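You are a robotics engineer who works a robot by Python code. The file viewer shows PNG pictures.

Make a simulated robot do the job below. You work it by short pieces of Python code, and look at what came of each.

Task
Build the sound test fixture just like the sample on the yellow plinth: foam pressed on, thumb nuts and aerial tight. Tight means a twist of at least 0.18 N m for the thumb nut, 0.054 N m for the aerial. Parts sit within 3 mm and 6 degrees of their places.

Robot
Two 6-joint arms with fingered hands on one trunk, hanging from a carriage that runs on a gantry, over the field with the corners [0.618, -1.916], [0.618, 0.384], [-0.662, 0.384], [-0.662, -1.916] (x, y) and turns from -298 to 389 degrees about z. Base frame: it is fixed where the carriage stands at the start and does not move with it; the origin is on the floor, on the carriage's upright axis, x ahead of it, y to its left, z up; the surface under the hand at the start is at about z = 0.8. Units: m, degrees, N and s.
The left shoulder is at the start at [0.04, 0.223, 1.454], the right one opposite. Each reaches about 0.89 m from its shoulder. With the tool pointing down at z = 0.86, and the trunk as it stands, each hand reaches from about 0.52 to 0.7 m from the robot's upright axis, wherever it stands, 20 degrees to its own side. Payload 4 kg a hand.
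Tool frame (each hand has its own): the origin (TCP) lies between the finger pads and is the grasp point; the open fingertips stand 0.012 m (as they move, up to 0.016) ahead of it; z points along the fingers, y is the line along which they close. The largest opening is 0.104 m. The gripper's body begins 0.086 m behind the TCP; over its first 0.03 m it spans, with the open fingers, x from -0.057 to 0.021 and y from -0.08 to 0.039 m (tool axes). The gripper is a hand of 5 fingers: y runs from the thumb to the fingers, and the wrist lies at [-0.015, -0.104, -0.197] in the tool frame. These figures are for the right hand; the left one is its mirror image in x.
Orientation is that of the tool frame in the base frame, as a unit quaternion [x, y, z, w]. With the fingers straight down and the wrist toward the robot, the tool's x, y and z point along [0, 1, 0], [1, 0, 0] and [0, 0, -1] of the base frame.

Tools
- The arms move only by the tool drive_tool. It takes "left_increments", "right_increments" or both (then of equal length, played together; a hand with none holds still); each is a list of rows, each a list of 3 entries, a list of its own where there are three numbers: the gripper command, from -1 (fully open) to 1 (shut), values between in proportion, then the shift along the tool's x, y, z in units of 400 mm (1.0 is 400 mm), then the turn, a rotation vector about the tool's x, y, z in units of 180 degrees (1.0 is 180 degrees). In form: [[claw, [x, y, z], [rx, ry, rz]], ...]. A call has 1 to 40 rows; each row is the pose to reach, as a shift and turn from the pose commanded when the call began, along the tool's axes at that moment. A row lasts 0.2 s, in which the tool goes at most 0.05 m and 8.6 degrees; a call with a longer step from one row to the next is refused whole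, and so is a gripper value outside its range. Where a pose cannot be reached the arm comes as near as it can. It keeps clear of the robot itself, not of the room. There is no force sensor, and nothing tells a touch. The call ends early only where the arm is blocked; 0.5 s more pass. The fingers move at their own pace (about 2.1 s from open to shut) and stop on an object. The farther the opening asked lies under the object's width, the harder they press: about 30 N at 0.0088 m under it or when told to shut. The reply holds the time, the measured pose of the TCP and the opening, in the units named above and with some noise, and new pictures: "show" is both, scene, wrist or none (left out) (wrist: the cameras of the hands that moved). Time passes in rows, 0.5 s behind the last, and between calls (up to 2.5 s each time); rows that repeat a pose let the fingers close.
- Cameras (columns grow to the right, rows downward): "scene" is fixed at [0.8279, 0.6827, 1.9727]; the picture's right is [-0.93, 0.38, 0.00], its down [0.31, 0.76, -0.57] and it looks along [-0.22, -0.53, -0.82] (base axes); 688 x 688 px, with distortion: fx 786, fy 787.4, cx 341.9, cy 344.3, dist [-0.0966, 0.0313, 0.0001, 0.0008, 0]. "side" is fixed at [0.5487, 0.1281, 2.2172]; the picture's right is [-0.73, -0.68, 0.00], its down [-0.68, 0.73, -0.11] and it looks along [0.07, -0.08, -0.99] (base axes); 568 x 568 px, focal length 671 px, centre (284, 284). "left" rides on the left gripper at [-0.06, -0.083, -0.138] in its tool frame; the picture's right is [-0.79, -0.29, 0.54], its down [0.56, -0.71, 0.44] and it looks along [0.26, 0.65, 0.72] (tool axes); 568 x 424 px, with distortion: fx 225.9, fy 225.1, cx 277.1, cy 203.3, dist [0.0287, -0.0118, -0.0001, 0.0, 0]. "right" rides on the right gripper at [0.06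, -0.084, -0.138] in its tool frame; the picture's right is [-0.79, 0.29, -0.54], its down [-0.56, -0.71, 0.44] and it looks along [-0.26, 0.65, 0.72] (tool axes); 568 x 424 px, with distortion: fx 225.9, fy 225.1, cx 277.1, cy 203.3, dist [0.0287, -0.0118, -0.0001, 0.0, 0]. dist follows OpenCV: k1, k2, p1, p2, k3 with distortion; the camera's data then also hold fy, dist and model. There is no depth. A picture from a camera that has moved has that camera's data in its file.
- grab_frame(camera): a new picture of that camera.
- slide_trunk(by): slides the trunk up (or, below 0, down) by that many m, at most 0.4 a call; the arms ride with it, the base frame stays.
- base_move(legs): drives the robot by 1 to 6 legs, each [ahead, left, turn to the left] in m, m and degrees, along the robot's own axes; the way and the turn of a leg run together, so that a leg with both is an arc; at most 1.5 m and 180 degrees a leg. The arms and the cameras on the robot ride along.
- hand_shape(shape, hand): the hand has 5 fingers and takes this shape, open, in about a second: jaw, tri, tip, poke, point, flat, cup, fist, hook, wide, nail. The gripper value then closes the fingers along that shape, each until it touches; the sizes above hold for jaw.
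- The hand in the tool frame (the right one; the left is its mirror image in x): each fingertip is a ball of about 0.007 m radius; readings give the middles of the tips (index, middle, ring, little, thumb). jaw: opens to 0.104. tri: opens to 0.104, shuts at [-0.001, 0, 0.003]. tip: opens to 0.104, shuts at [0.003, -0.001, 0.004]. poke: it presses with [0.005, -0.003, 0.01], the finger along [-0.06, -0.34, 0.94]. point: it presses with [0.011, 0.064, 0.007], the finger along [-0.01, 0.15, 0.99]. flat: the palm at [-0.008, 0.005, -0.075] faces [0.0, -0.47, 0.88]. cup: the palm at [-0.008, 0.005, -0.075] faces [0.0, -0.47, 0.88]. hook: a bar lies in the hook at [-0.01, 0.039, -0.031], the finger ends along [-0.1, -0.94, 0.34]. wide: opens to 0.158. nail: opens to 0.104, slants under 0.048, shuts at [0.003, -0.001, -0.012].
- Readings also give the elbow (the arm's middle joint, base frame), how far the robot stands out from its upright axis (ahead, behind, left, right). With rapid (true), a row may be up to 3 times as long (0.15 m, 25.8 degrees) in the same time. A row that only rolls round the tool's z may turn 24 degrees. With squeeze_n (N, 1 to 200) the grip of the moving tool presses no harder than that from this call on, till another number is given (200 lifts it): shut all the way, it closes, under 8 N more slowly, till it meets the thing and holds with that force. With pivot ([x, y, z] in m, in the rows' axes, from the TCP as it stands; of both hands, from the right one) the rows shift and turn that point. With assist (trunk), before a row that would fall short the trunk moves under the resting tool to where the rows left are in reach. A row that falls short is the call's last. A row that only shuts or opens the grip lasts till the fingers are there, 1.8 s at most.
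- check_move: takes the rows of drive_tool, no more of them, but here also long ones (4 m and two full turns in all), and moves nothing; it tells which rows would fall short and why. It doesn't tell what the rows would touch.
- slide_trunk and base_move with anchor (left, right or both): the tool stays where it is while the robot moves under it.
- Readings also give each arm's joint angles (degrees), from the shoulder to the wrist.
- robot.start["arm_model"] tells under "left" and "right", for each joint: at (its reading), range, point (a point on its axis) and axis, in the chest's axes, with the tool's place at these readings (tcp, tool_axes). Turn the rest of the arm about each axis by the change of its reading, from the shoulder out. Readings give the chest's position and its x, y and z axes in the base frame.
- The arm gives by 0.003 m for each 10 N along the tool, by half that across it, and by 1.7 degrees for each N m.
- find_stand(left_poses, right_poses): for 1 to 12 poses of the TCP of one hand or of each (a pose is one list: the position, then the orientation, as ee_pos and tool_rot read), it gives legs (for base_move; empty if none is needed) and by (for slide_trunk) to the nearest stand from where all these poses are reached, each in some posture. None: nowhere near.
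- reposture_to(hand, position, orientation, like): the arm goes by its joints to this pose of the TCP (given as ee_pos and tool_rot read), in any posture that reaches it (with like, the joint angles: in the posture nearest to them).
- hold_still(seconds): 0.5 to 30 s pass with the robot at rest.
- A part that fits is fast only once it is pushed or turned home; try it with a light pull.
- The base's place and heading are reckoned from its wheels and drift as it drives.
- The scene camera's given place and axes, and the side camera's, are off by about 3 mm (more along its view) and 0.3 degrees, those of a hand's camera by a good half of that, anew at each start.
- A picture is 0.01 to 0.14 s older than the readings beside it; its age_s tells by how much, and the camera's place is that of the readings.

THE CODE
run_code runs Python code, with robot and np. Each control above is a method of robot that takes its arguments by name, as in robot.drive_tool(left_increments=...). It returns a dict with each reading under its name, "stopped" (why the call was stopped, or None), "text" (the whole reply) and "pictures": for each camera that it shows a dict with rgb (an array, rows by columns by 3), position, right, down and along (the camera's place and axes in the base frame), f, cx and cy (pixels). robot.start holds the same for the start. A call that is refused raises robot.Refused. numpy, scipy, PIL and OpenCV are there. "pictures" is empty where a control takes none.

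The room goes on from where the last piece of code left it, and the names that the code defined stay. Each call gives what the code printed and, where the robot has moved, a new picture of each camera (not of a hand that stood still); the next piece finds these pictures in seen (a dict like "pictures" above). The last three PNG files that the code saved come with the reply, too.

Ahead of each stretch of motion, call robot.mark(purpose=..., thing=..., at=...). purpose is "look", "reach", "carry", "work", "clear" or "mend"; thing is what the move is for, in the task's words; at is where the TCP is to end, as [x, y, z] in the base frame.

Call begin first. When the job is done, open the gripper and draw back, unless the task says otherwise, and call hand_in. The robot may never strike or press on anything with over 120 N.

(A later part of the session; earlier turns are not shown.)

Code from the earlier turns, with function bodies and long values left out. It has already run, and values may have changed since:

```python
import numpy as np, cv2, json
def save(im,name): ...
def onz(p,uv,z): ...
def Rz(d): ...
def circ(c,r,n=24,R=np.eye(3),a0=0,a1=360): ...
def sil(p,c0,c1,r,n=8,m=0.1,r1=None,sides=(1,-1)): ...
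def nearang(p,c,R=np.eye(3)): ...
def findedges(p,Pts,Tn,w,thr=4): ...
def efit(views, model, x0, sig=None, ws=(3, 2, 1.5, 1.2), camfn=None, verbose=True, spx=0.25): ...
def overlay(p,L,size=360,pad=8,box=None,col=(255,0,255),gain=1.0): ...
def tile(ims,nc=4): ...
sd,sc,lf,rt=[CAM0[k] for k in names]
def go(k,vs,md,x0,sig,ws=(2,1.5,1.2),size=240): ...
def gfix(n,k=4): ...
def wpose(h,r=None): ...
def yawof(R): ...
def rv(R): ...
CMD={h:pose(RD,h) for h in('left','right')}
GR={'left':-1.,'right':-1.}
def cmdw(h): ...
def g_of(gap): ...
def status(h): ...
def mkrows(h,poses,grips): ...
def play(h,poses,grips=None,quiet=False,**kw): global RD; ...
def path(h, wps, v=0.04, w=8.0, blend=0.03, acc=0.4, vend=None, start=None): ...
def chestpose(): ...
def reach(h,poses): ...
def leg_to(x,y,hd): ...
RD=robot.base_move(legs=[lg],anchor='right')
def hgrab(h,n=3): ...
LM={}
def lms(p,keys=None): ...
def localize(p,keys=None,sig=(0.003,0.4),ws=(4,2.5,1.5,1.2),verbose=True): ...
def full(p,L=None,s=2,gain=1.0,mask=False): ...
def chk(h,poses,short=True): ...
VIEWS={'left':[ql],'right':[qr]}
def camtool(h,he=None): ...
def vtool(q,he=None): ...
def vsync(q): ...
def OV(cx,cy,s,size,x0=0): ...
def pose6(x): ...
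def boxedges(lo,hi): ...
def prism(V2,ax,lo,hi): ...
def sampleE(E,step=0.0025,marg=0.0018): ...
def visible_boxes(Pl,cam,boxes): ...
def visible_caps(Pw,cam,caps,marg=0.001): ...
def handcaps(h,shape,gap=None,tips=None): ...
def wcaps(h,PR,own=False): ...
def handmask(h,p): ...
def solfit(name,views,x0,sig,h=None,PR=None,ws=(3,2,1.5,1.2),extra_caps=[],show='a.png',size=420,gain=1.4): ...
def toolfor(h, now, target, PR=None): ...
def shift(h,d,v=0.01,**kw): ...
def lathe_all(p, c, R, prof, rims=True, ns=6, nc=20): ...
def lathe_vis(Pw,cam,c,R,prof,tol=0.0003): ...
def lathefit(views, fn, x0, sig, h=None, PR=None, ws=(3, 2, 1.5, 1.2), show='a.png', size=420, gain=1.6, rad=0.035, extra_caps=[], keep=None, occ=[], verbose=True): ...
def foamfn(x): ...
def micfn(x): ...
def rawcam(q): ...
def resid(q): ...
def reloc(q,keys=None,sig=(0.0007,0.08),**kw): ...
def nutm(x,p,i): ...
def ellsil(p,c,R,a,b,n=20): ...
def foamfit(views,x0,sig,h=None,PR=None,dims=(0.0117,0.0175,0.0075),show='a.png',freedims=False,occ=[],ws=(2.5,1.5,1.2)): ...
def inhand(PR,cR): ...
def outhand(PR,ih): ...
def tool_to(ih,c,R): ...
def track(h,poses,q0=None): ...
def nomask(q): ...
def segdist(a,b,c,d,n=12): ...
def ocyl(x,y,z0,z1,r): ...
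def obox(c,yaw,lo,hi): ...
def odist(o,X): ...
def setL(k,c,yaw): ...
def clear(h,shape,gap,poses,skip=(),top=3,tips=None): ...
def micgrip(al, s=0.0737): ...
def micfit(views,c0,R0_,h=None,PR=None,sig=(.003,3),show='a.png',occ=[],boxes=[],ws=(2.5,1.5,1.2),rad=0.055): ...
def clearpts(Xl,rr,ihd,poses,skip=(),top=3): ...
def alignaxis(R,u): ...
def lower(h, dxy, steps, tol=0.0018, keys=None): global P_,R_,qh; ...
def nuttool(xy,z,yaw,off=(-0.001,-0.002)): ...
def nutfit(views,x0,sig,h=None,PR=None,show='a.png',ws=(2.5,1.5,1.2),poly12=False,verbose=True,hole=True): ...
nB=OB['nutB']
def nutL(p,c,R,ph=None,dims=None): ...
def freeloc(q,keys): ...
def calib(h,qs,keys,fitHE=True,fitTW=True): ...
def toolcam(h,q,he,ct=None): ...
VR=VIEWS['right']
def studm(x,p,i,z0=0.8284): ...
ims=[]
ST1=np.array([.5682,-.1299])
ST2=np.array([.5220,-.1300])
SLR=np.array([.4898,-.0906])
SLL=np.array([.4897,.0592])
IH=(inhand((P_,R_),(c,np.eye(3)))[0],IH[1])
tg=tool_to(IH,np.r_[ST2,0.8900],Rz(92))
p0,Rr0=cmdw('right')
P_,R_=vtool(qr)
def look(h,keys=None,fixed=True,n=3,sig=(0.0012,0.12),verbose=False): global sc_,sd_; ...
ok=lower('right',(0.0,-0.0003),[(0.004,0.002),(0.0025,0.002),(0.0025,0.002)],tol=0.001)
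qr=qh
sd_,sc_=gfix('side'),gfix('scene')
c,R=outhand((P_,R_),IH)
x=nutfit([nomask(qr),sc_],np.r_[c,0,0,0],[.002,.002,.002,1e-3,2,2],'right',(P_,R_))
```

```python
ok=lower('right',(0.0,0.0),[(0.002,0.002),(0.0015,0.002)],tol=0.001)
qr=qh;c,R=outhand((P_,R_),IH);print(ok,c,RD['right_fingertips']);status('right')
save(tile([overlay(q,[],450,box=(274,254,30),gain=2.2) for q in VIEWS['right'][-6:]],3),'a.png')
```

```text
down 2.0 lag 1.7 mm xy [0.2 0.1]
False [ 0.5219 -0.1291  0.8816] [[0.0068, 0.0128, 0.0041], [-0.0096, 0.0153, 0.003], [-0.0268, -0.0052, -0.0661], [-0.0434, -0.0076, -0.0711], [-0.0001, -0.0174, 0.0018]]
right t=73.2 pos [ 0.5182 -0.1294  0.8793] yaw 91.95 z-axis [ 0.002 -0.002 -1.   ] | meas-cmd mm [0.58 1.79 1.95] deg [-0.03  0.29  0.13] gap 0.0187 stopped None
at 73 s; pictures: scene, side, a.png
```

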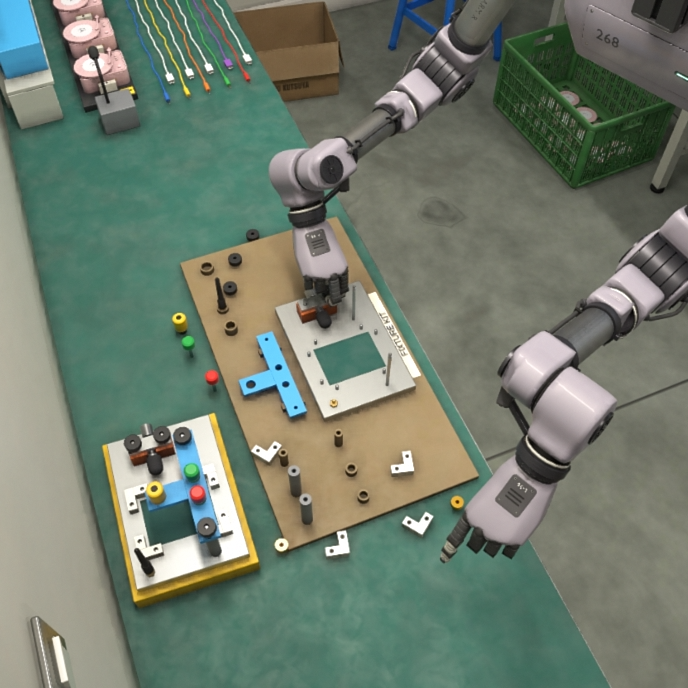

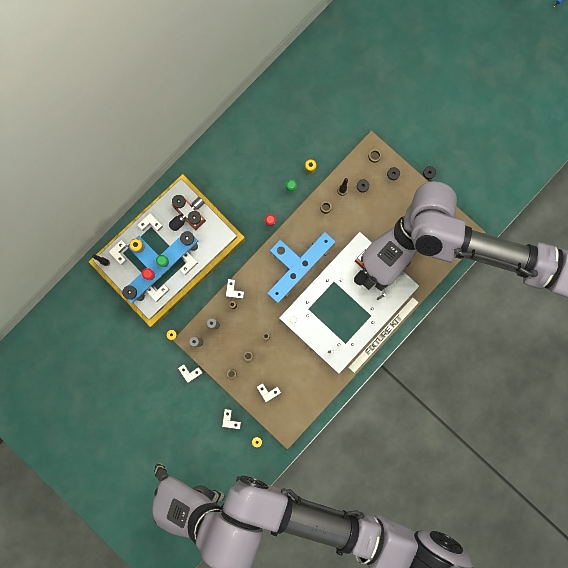

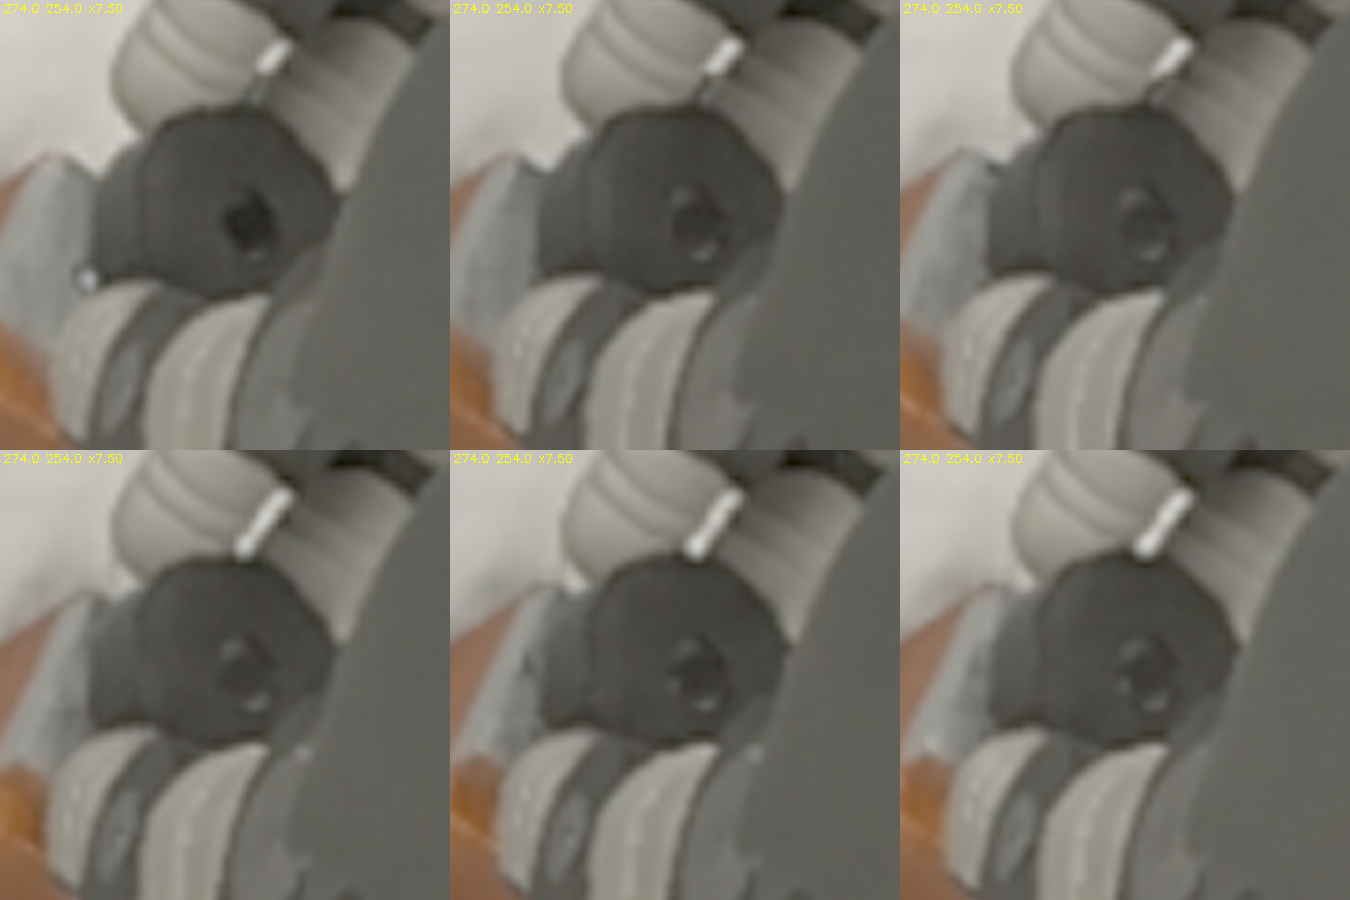

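```python
def rollrows(a0,a1,g,wmax=22):
    d=a1-a0;n=1
    while True:
        u=np.minimum(1,np.minimum(np.arange(1,n+1),np.arange(n,0,-1))*0.55)
        if u.sum()*wmax>=abs(d):break
        n+=1
    return [(g,a0+d*s) for s in np.cumsum(u)/u.sum()]
def spin(h,seq,piv,**kw):
    # seq: (grip, clockwise angle from the commanded pose) ; turning about the tool's z through piv
    global RD
    rows=[[float(g),[0.,0.,0.],[0.,0.,float(a/180)]] for g,a in seq]
    RD=robot.drive_tool(**{h+'_increments':rows},pivot=[float(piv[0]),float(piv[1]),0.],**kw)
    p,R=CMD[h];pv=np.array([piv[0],piv[1],0]);R2=R@Rz(seq[-1][1]);CMD[h]=(p+R@pv-R2@pv,R2);GR[h]=seq[-1][0]
    if RD['stopped']: print('STOPPED',RD['text']);raise RuntimeError('stopped')
def axis_in_tool(h,xy,PR=None):
    p,R=PR or cmdw(h);return (R.T@(np.r_[xy,p[2]]-p))[:2]
def twist(h,q):
    p,R=vtool(q);pc,Rc=cmdw(h);raw=rawcam(q);raw['h']=h
    print('t=%.1f'%RD['time_s'],'yaw cmd %.1f'%yawof(Rc),'lag vis %.2f cam %.2f tcp %.2f'%(rv(R@Rc.T)[2],rv(vtool(raw)[1]@Rc.T)[2],rv(wpose(h)[1]@Rc.T)[2]),'pos-cmd',((p-pc)*1000).round(1),'z %.4f'%p[2],'tips',np.array(RD[h+'_fingertips'])[[0,1,4]][:,:2].ravel()*1000)
robot.mark(purpose='work',thing='thumb nut',at=list(cmdw('right')[0]))
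piv=np.array([-0.0040,0.0010]);print(axis_in_tool('right',ST2),axis_in_tool('right',ST2,(P_,R_)),cmdw('right')[1][:,2])
twist('right',qr)
seq=rollrows(0,113,1.0,20);print(len(seq))
spin('right',seq,piv)
qr=look('right');P_,R_=vtool(qr);twist('right',qr);print(axis_in_tool('right',ST2,(P_,R_)))
x=nutfit([nomask(qr),sc_,sd_],np.r_[ST2,0.8815,0,0,0],[.001,.001,.002,1e-3,2,2],'right',(P_,R_))
```

```text
[-0.0044  0.0011] [-0.0044 -0.0002] [ 0.0071 -0.0015 -1.    ]
t=73.2 yaw cmd 91.8 lag vis 0.03 cam 0.08 tcp 0.13 pos-cmd [-0.1  1.2  2.5] z 0.8799 tips [  6.8  12.8  -9.6  15.3  -0.1 -17.4]
7
t=75.0 yaw cmd -21.2 lag vis 1.07 cam 0.51 tcp 0.41 pos-cmd [0.9 1.1 2.5] z 0.8799 tips [  6.8  12.5  -9.6  15.3  -0.8 -16.9]
[-0.0052  0.0008]
fit [ 0.5223 -0.1305  0.8817  0.      1.0728  0.4026] sd [0.0002 0.0002 0.0003 0.001  0.9975 1.2334] ['20/29 0.45', '33/39 0.15', '9/12 0.31']
at 75 s; pictures: scene, right, side, a.png
```

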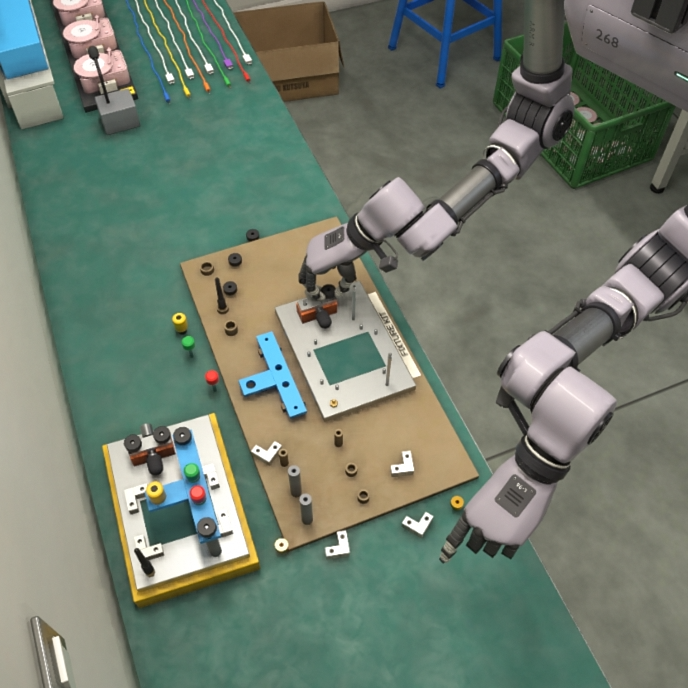

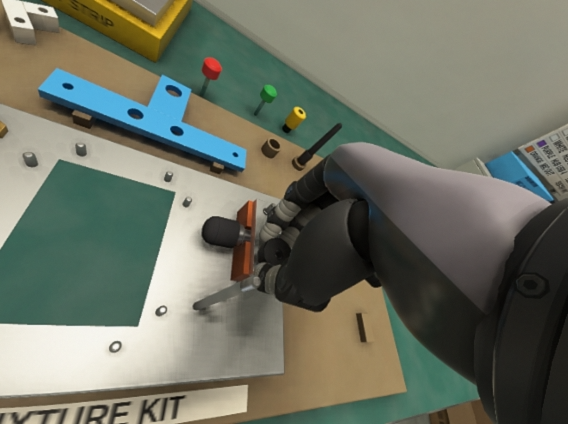

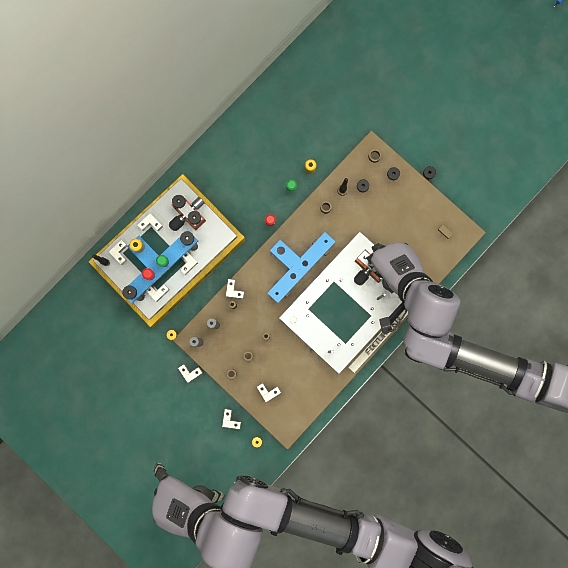

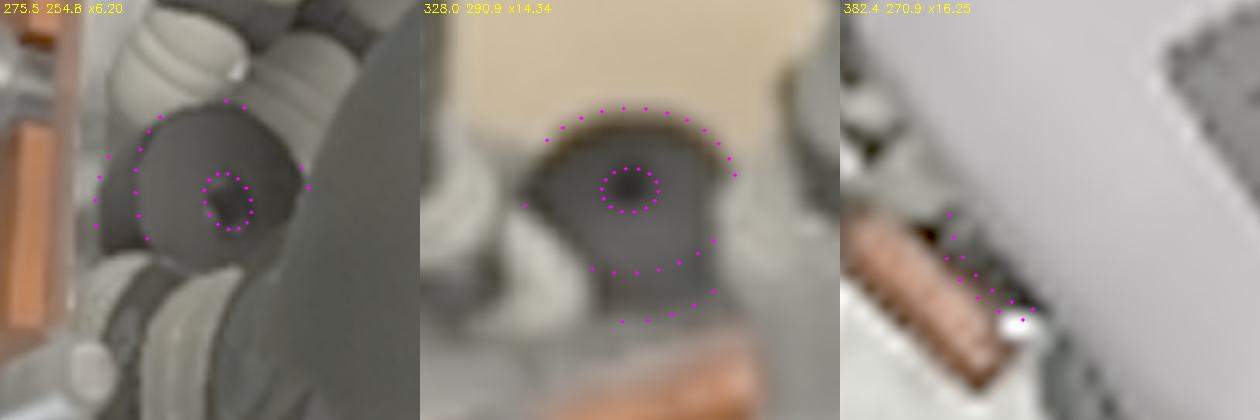

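```python
def cycle(h,ang,piv,gopen=0.034,push=0.0,wf=20,fwd=None,**kw):
    go_=g_of(gopen)
    seq=[(go_,0)]+rollrows(0,-ang,go_,23.5)+[(1.0,-ang)]
    if push:
        spin(h,seq,piv,**kw);shift(h,[0,0,-push],quiet=True);spin(h,rollrows(0,fwd or ang,1.0,wf),piv)
    else: spin(h,seq+rollrows(-ang,(fwd or ang)-ang,1.0,wf),piv,**kw)
def nutcheck(xy,z,show='a.png'):
    global qr,P_,R_
    qr=look('right');P_,R_=vtool(qr);twist('right',qr)
    x=nutfit([nomask(qr),sc_],np.r_[xy,z,0,0,0],[.0003,.0003,.002,1e-3,.3,.3],'right',(P_,R_),show=show,verbose=False)
    print('   nut',x[:3],'axis in tool',axis_in_tool('right',xy,(P_,R_)));return x[2]
shift('right',[0,0,0.0012],quiet=True)
cycle('right',113,piv,push=0.0012)
zn=nutcheck(ST2,0.881,'a.png')
cycle('right',113,piv)
zn=nutcheck(ST2,zn,'b.png')
```

```text
t=81.6 yaw cmd -21.2 lag vis 0.05 cam 0.10 tcp 0.09 pos-cmd [1.1 1.7 1.1] z 0.8785 tips [  6.8  13.  -10.4  16.9  -0.4 -17.2]
   nut [ 0.5222 -0.1303  0.8816] axis in tool [-0.0058  0.0009]
t=87.2 yaw cmd -21.2 lag vis 0.28 cam 0.12 tcp -0.10 pos-cmd [0.4 1.1 0.7] z 0.8781 tips [  6.8  13.   -9.4  18.   -1.  -17.4]
   nut [ 0.5222 -0.1304  0.8811] axis in tool [-0.0049  0.0014]
at 87 s; pictures: scene, side, a.png, b.png
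```

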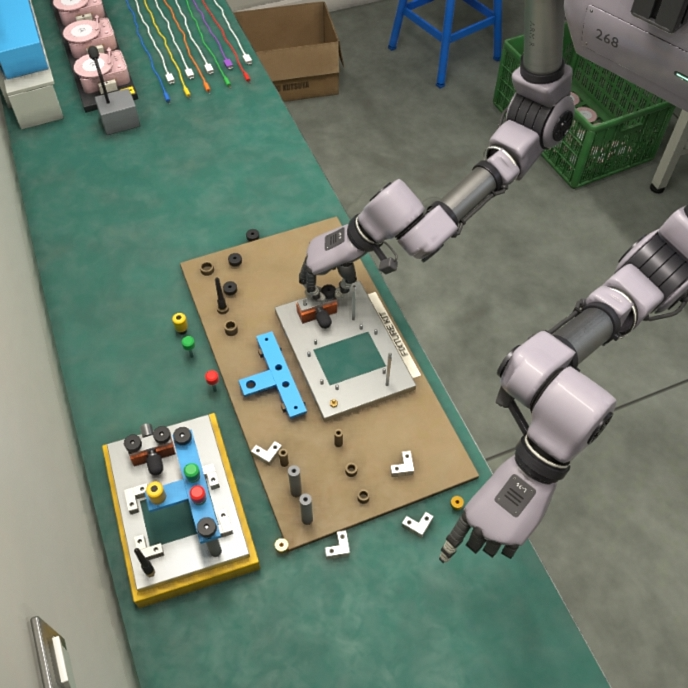

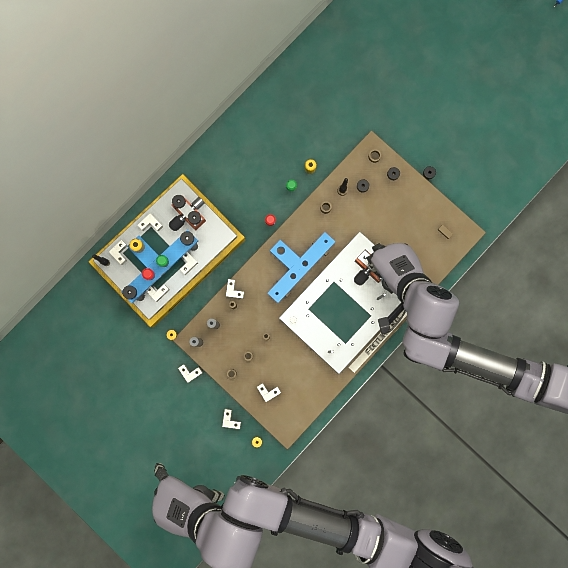

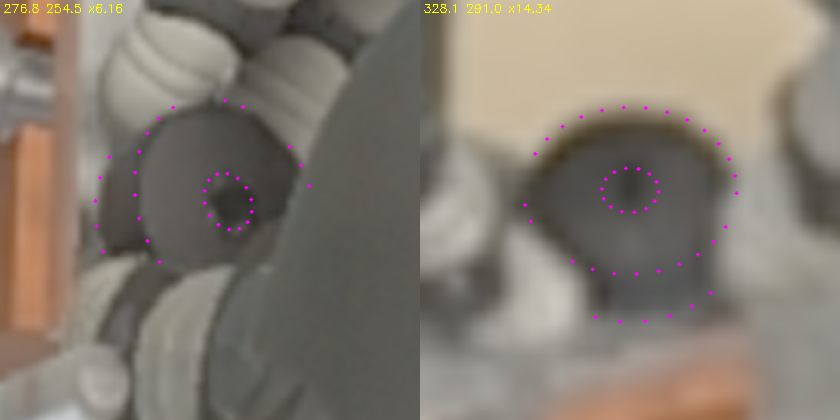

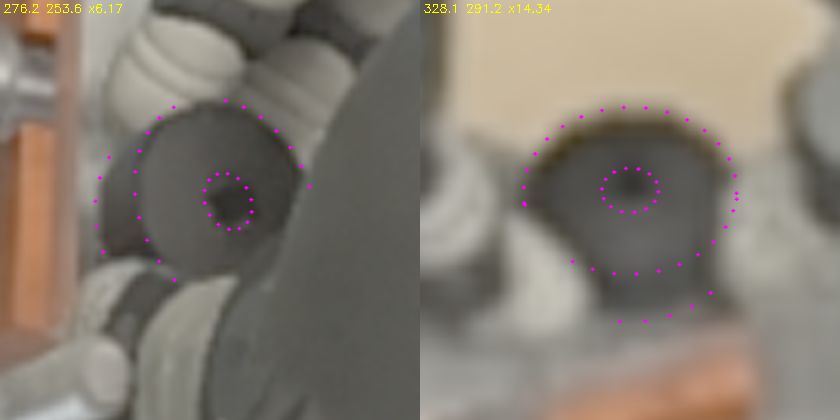

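```python
def topedge(p,xy,z):
    # height of a nut from its far rim in a fixed camera
    c=np.r_[xy,z];a=nearang(p,c)
    md=lambda x,p,i:[circ([xy[0],xy[1],x[0]],0.0133,14,a0=a+135,a1=a+225)]
    return efit([p],md,[z],[0.005],ws=(1.5,1.2),verbose=False)[0]
def lagcam(h,q):
    raw=rawcam(q);raw['h']=h;return rv(vtool(raw)[1]@cmdw(h)[1].T)[2]
print(topedge(sc_,ST2,zn))
snaps=[]
for k in range(4):
    cycle('right',113,piv)
    zn=nutcheck(ST2,zn,None);print('   rim',topedge(sc_,ST2,zn).round(5));snaps.append(overlay(qr,[],350,box=(274,254,30),gain=2.2))
    if lagcam('right',qr)>0.45: break
save(tile(snaps,4),'a.png')
```

```text
0.8809269539351086
t=92.4 yaw cmd -21.2 lag vis 0.39 cam 0.16 tcp 0.15 pos-cmd [1.5 1.3 0.1] z 0.8775 tips [  7.7  12.2 -10.4  15.2  -1.6 -18.1]
   nut [ 0.5222 -0.1304  0.8809] axis in tool [-0.0055  0.0004]
   rim 0.88068
t=97.9 yaw cmd -21.2 lag vis 0.21 cam 0.20 tcp 0.15 pos-cmd [ 0.4  1.4 -0.2] z 0.8772 tips [  6.9  14.1  -9.6  17.7  -1.1 -17. ]
   nut [ 0.5221 -0.1306  0.8805] axis in tool [-0.0052  0.0015]
   rim 0.88056
t=103.2 yaw cmd -21.2 lag vis 0.69 cam 0.31 tcp 0.25 pos-cmd [0.6 0.7 0.6] z 0.8780 tips [  6.7  13.  -10.1  17.   -0.9 -18.6]
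   nut [ 0.5222 -0.1305  0.8804] axis in tool [-0.0047  0.001 ]
   rim 0.88014
t=108.6 yaw cmd -21.2 lag vis 0.40 cam 0.23 tcp 0.09 pos-cmd [1.1 0.8 1.1] z 0.8786 tips [  7.9  12.1 -10.   16.3   0.5 -17.1]
   nut [ 0.5221 -0.1303  0.8799] axis in tool [-0.0049  0.0006]
   rim 0.8799
at 109 s; pictures: scene, side, a.png
```

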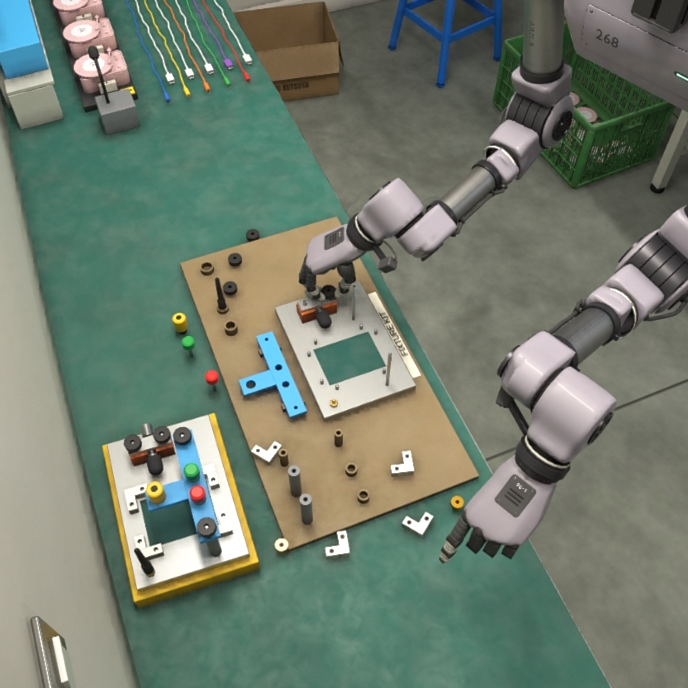

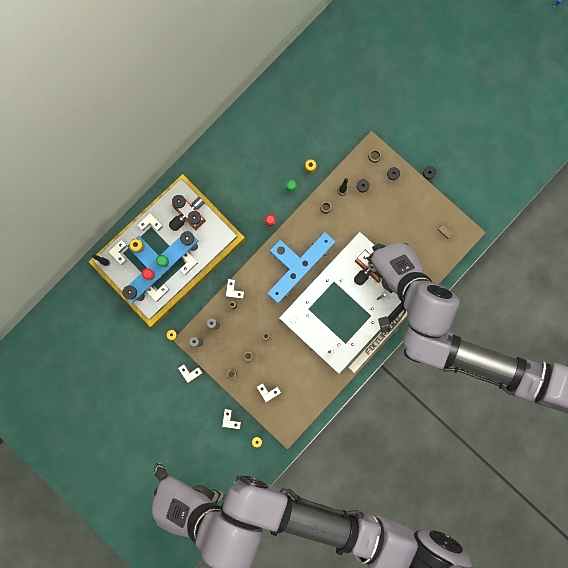

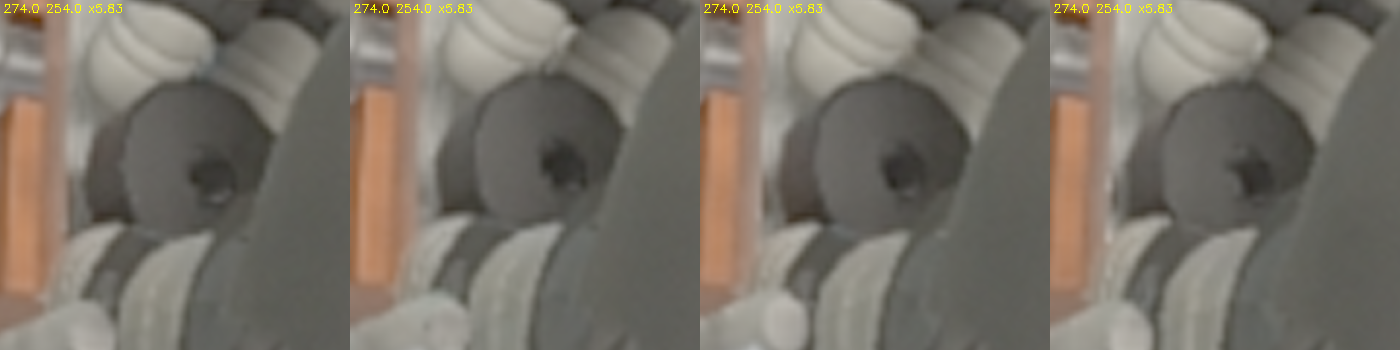

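```python
snaps=[];zr=topedge(sc_,ST2,zn)
for k in range(5):
    cycle('right',113,piv)
    zn=nutcheck(ST2,zn,None);z2=topedge(sc_,ST2,zn);print('   rim %.5f d %.2f'%(z2,(z2-zr)*1000));zr=z2;snaps.append(overlay(qr,[],280,box=(274,254,30),gain=2.2))
    if lagcam('right',qr)>0.45: break
save(tile(snaps,5),'a.png')
```

```text
t=113.9 yaw cmd -21.2 lag vis 0.57 cam 0.09 tcp -0.01 pos-cmd [0.8 1.8 1. ] z 0.8784 tips [  7.   12.8  -9.8  17.5  -0.8 -17.2]
   nut [ 0.5221 -0.1303  0.8795] axis in tool [-0.0057  0.0012]
   rim 0.87962 d -0.28
t=119.3 yaw cmd -21.2 lag vis 0.57 cam 0.38 tcp 0.31 pos-cmd [0.4 1.1 0.7] z 0.8781 tips [  7.   12.8  -9.5  17.8  -1.3 -16.6]
   nut [ 0.522  -0.1303  0.8795] axis in tool [-0.0049  0.0013]
   rim 0.87944 d -0.19
t=125.0 yaw cmd -21.2 lag vis 0.38 cam 0.32 tcp 0.41 pos-cmd [0.4 1.3 0.8] z 0.8782 tips [  7.   12.8 -10.7  17.   -0.6 -17.7]
   nut [ 0.5221 -0.1303  0.8793] axis in tool [-0.0051  0.0015]
   rim 0.87919 d -0.25
t=130.5 yaw cmd -21.2 lag vis 0.16 cam 0.08 tcp -0.01 pos-cmd [0.4 1.6 0.7] z 0.8782 tips [  6.8  13.9 -10.2  17.9  -0.1 -16.2]
   nut [ 0.5221 -0.1303  0.8789] axis in tool [-0.0054  0.0016]
   rim 0.87868 d -0.51
t=135.8 yaw cmd -21.2 lag vis 0.30 cam 0.31 tcp 0.15 pos-cmd [0.4 0.5 0.1] z 0.8775 tips [  7.4  12.7  -9.9  17.1  -0.1 -17.6]
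   nut [ 0.522  -0.1303  0.8787] axis in tool [-0.0044  0.0011]
   rim 0.87862 d -0.07
at 136 s; pictures: scene, side, a.png
```

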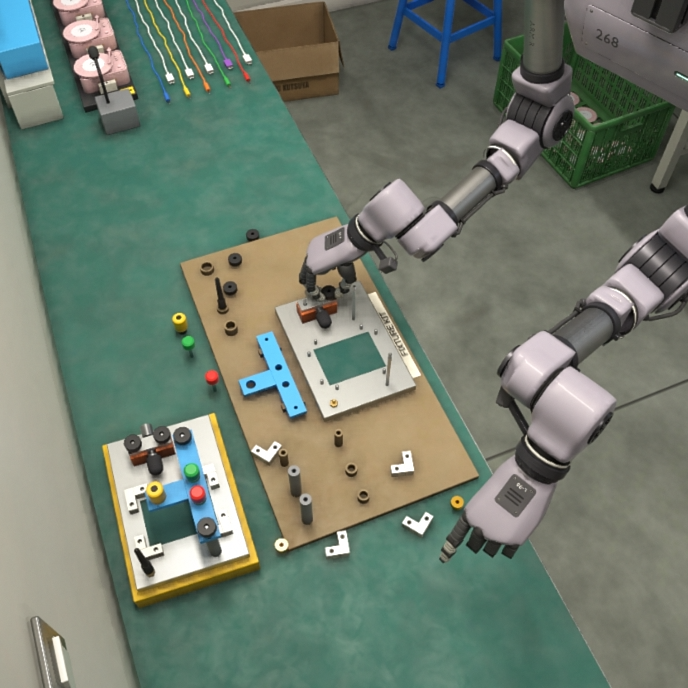

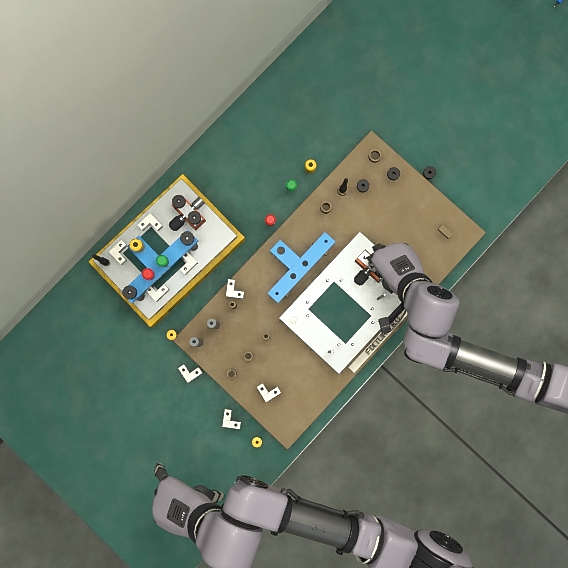

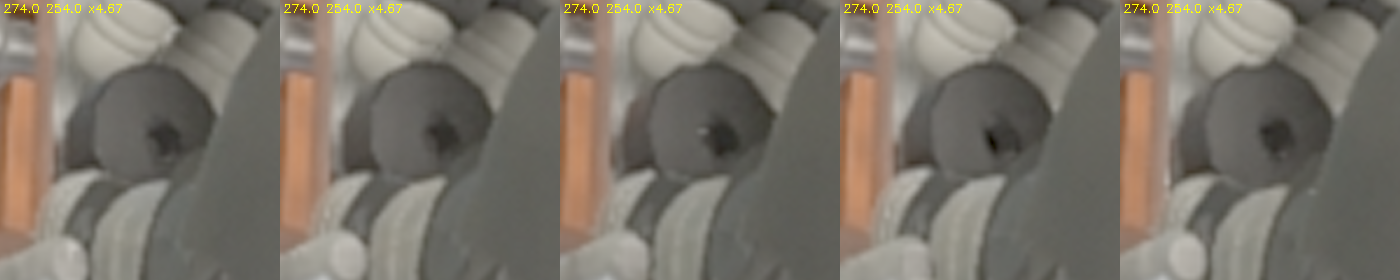

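```python
def phase(q,xy,z,PR=None,caps=None):
    # 12th harmonic of the top rim's radius (world angle of a corner, mod 30)
    p=nomask(q);c=np.r_[xy,z];n=180;Pw,Tw=circ(c,0.0131,n);ang=np.radians(np.arange(n)*2.)
    v=np.ones(n,bool)
    if caps is not None: v=visible_caps(Pw,p['position'],caps,0.0008)
    for it in range(2):
        u,nn,wt=findedges(p,Pw,Tw,1.5,thr=1.5)
        X=np.array([onz(p,uu,z) for uu in u])-c;r=np.hypot(X[:,0],X[:,1]);a=np.arctan2(X[:,1],X[:,0])
        w=(wt>0)&v
        A=np.c_[np.ones(n),np.cos(a),np.sin(a),np.cos(2*a),np.sin(2*a),np.cos(12*a),np.sin(12*a)]
        for k in range(4):
            co=np.linalg.lstsq(np.vstack([A[w],np.diag([0,.3,.3,1,1,0,0])]),np.r_[r[w],np.zeros(7)],rcond=None)[0];e=r-A@co;w=w&(np.abs(e)<max(0.00025,2.5*np.std(e[w])))
        Pw=Pw+[co[1]*(it==0),co[2]*(it==0),0]
    return round(np.degrees(np.arctan2(co[6],co[5]))/12%30,1).item(),round(np.hypot(co[5],co[6])*1000,2).item(),int(w.sum())
VR=VIEWS['right'];zs=[0.8817,0.8816,0.8811,0.8809,0.8805,0.8803,0.8799,0.8796,0.8794,0.8792,0.8788,0.8786]
for q,z in zip(VR[-12:],zs): print(phase(q,ST2,z,caps=wcaps('right',vtool(q),True)[12:]))
print(phase(VR[15],nB[:2],0.8261))
```

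```text
(0.6, 0.04, 101)
(12.3, 0.02, 102)
(20.3, 0.16, 113)
(1.1, 0.18, 84)
(22.8, 0.15, 90)
(8.4, 0.09, 84)
(11.1, 0.11, 101)
(9.2, 0.11, 93)
(15.1, 0.15, 89)
(29.8, 0.21, 94)
(14.2, 0.05, 97)
(23.9, 0.24, 80)
(19.7, 0.17, 155)
at 136 s; pictures: none, as the robot has not moved
```

```python
shift('right',[0,0,-0.0006],quiet=True)
snaps=[]
for k in range(4):
    cycle('right',113,piv)
    zn=nutcheck(ST2,zn,None);z2=topedge(sc_,ST2,zn);print('   rim %.5f d %.2f'%(z2,(z2-zr)*1000),RD['right_joint angles']);zr=z2;snaps.append(overlay(qr,[],350,box=(274,254,30),gain=2.2))
    if lagcam('right',qr)>0.5: break
save(tile(snaps,4),'a.png')
```

```text
t=141.7 yaw cmd -21.2 lag vis 0.08 cam 0.01 tcp -0.01 pos-cmd [1.9 1.  1. ] z 0.8778 tips [  5.9  12.   -9.2  14.8   0.  -18.5]
   nut [ 0.5219 -0.1301  0.8784] axis in tool [-0.0054 -0.0001]
   rim 0.87841 d -0.20 [-13.4, -6.9, 0.0, 95.6, -37.0, -57.3, 55.1]
t=147.4 yaw cmd -21.2 lag vis 0.67 cam 0.30 tcp 0.25 pos-cmd [1.2 1.8 0.5] z 0.8774 tips [  6.7  12.5  -9.3  17.1  -1.9 -17. ]
   nut [ 0.522  -0.1301  0.8781] axis in tool [-0.0059  0.0009]
   rim 0.87799 d -0.42 [-13.5, -6.9, 0.0, 95.8, -36.5, -57.1, 54.6]
t=152.7 yaw cmd -21.2 lag vis 0.56 cam 0.48 tcp 0.50 pos-cmd [2.9 6.5 1.1] z 0.8779 tips [  6.2   6.9  -9.3  17.1   0.7 -14.4]
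   nut [ 0.522  -0.1301  0.8778] axis in tool [-0.0109  0.0009]
   rim 0.87787 d -0.12 [-13.3, -7.2, 0.0, 95.6, -36.8, -56.9, 54.6]
t=158.2 yaw cmd -21.2 lag vis 0.55 cam 0.45 tcp 0.41 pos-cmd [2.7 6.8 1.1] z 0.8779 tips [  5.8   4.8  -9.3  17.1   0.9 -12.8]
   nut [ 0.5218 -0.1303  0.8777] axis in tool [-0.0111  0.0013]
   rim 0.87790 d 0.02 [-13.5, -7.2, 0.0, 95.7, -36.9, -56.5, 54.9]
at 158 s; pictures: scene, right, side, a.png
```

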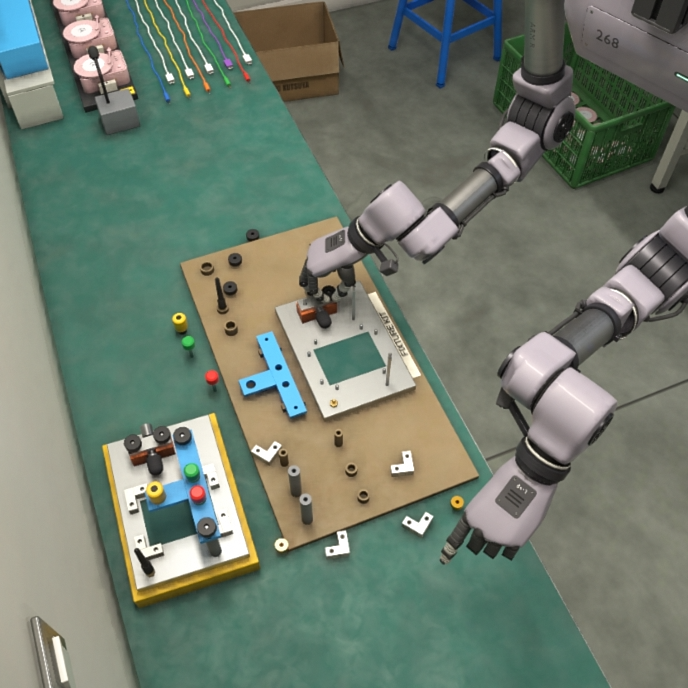

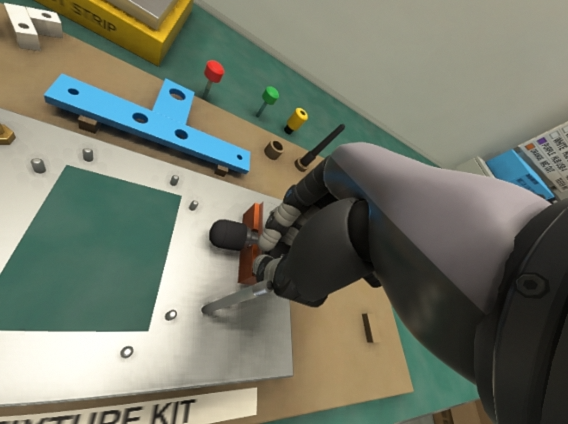

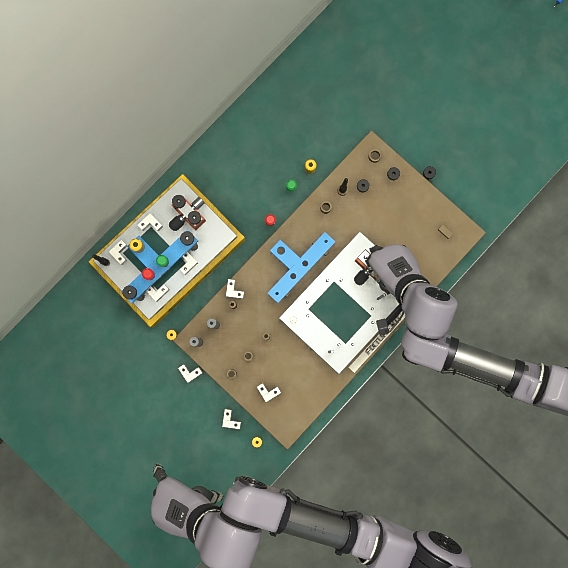

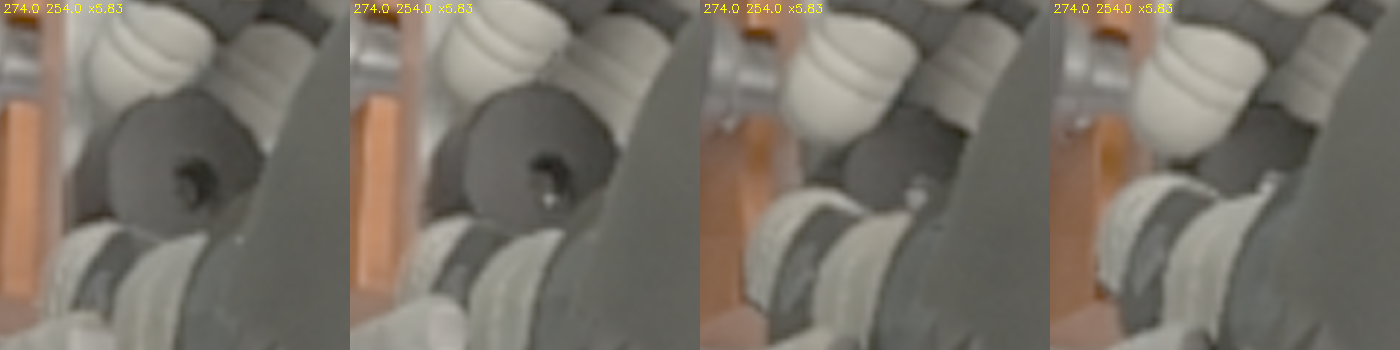

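```python
def lookq(h='right',n=4):
    q=look(h,fixed=False,n=n,sig=(0.003,0.4));twist(h,q);return q
go_=g_of(0.034)
spin('right',[(go_,0)]+rollrows(0,-50,go_,23.5)+[(1.0,-50)],piv,squeeze_n=18)
q0=lookq();snaps=[q0]
for k in range(3):
    spin('right',[(1.0,4),(1.0,8)],piv)
    snaps.append(lookq())
save(tile([overlay(q,[],350,box=(274,254,30),gain=2.2) for q in snaps],4),'a.png')
```

```text
t=161.7 yaw cmd 28.8 lag vis -0.01 cam -0.07 tcp -0.16 pos-cmd [-0.2  1.  -0.3] z 0.8765 tips [  6.8  13.2  -9.3  17.1   0.5 -16.9]
t=162.6 yaw cmd 20.8 lag vis 0.58 cam 0.47 tcp 0.47 pos-cmd [-1.   1.9 -0.3] z 0.8765 tips [  5.2  11.8  -9.3  17.1  -1.4 -17.7]
t=163.4 yaw cmd 12.8 lag vis 0.62 cam 0.50 tcp 0.51 pos-cmd [-0.9  2.7 -0.1] z 0.8767 tips [  5.1  10.9  -9.8  18.8  -3.  -18.2]
t=164.2 yaw cmd 4.8 lag vis 0.48 cam 0.27 tcp 0.29 pos-cmd [-0.4  5.2 -0. ] z 0.8768 tips [  6.5   7.9  -9.8  18.8   1.7 -12.5]
at 164 s; pictures: scene, right, side, a.png
```

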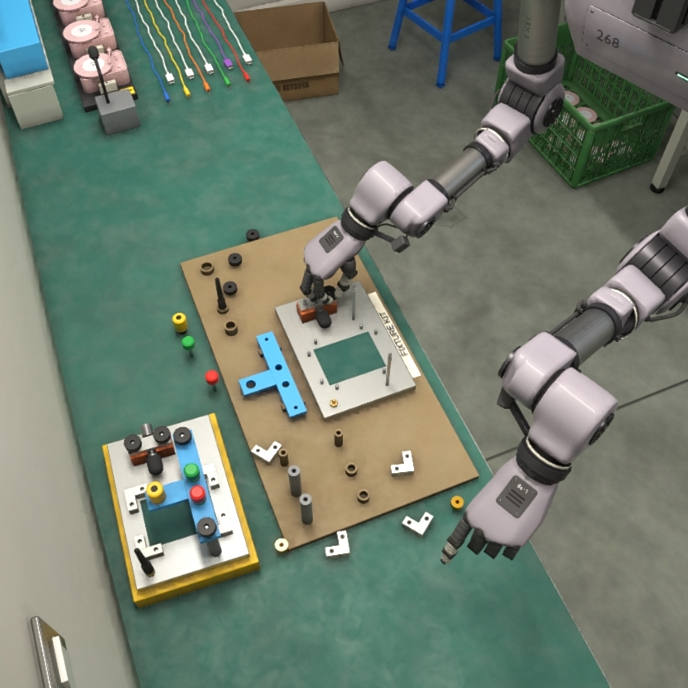

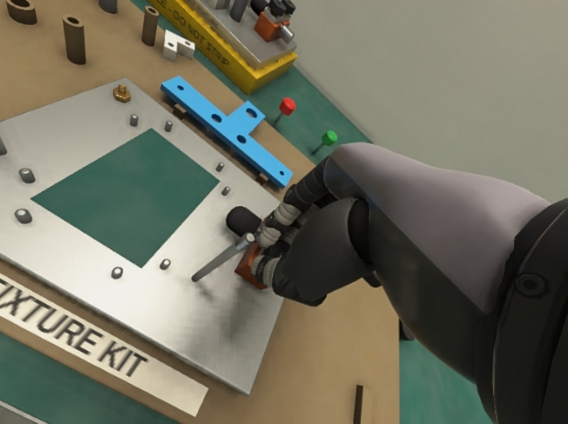

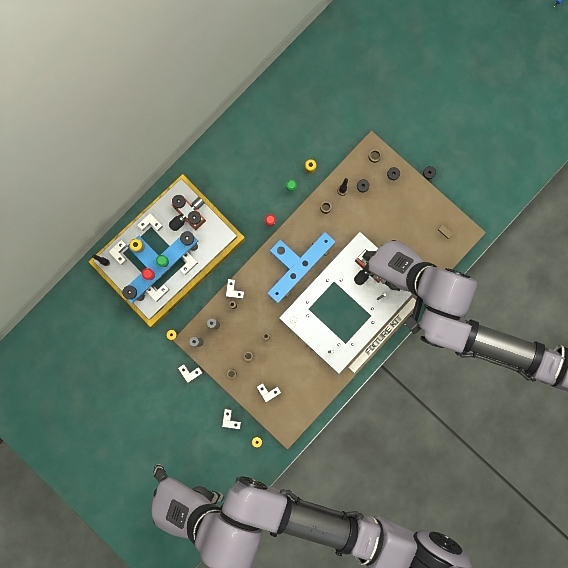

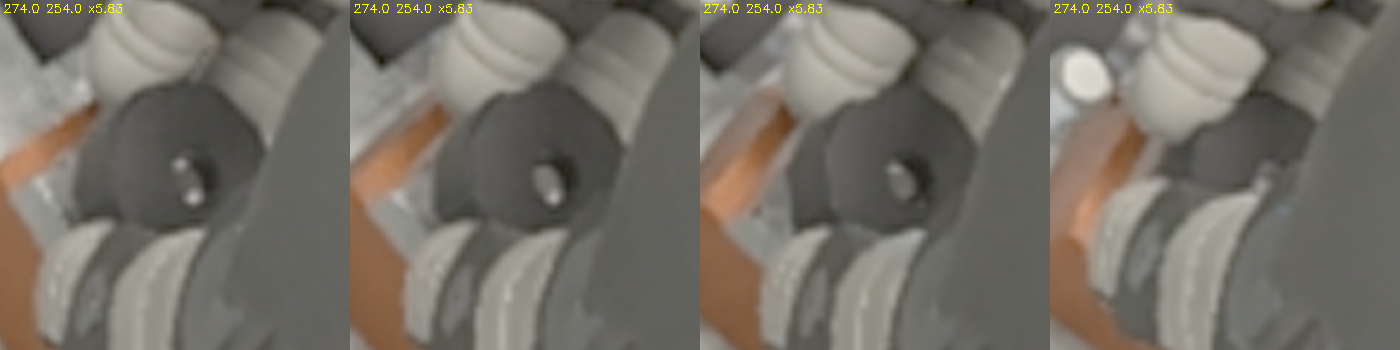

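```python
p0,Rr0=cmdw('right');Rn=Rz(24)@Rr0;piv2=np.array([-0.0020,0.0005])
pn=np.r_[ST2,p0[2]]-Rn@np.r_[piv2,0]
ps=[(p0,Rr0)]+path('right',[(pn,Rn)],acc=1.0)
play('right',ps+[ps[-1]],[go_]*len(ps)+[1.0],squeeze_n=28,quiet=True)
snaps=[lookq()]
for k in range(2):
    spin('right',[(1.0,3.5),(1.0,7)],piv2)
    snaps.append(lookq())
spin('right',[(go_,0)],piv2);snaps.append(lookq())
print(topedge(gfix('scene'),ST2,zn))
save(tile([overlay(q,[],350,box=(274,254,30),gain=2.2) for q in snaps],4),'a.png')
```

```text
t=168.1 yaw cmd 28.8 lag vis 0.03 cam -0.05 tcp 0.10 pos-cmd [-1.5  1.9 -0.9] z 0.8759 tips [  6.4  12.9 -10.8  15.9  -0.1 -17.3]
t=168.9 yaw cmd 21.8 lag vis 0.79 cam 0.35 tcp 0.36 pos-cmd [-1.8  2.8 -0.6] z 0.8762 tips [  5.4  11.1 -10.8  15.9  -1.7 -17.1]
t=169.8 yaw cmd 14.8 lag vis 0.74 cam 0.71 tcp 0.71 pos-cmd [-1.8  3.3 -0.4] z 0.8764 tips [  5.4  11.1  -9.5  16.4  -2.3 -17.6]
t=171.4 yaw cmd 14.8 lag vis 0.26 cam 0.27 tcp 0.14 pos-cmd [-0.9  1.3  0.4] z 0.8772 tips [  7.8  23.5  -9.9  23.8   0.2 -26. ]
0.8783034716035284
at 171 s; pictures: scene, right, side, a.png
```

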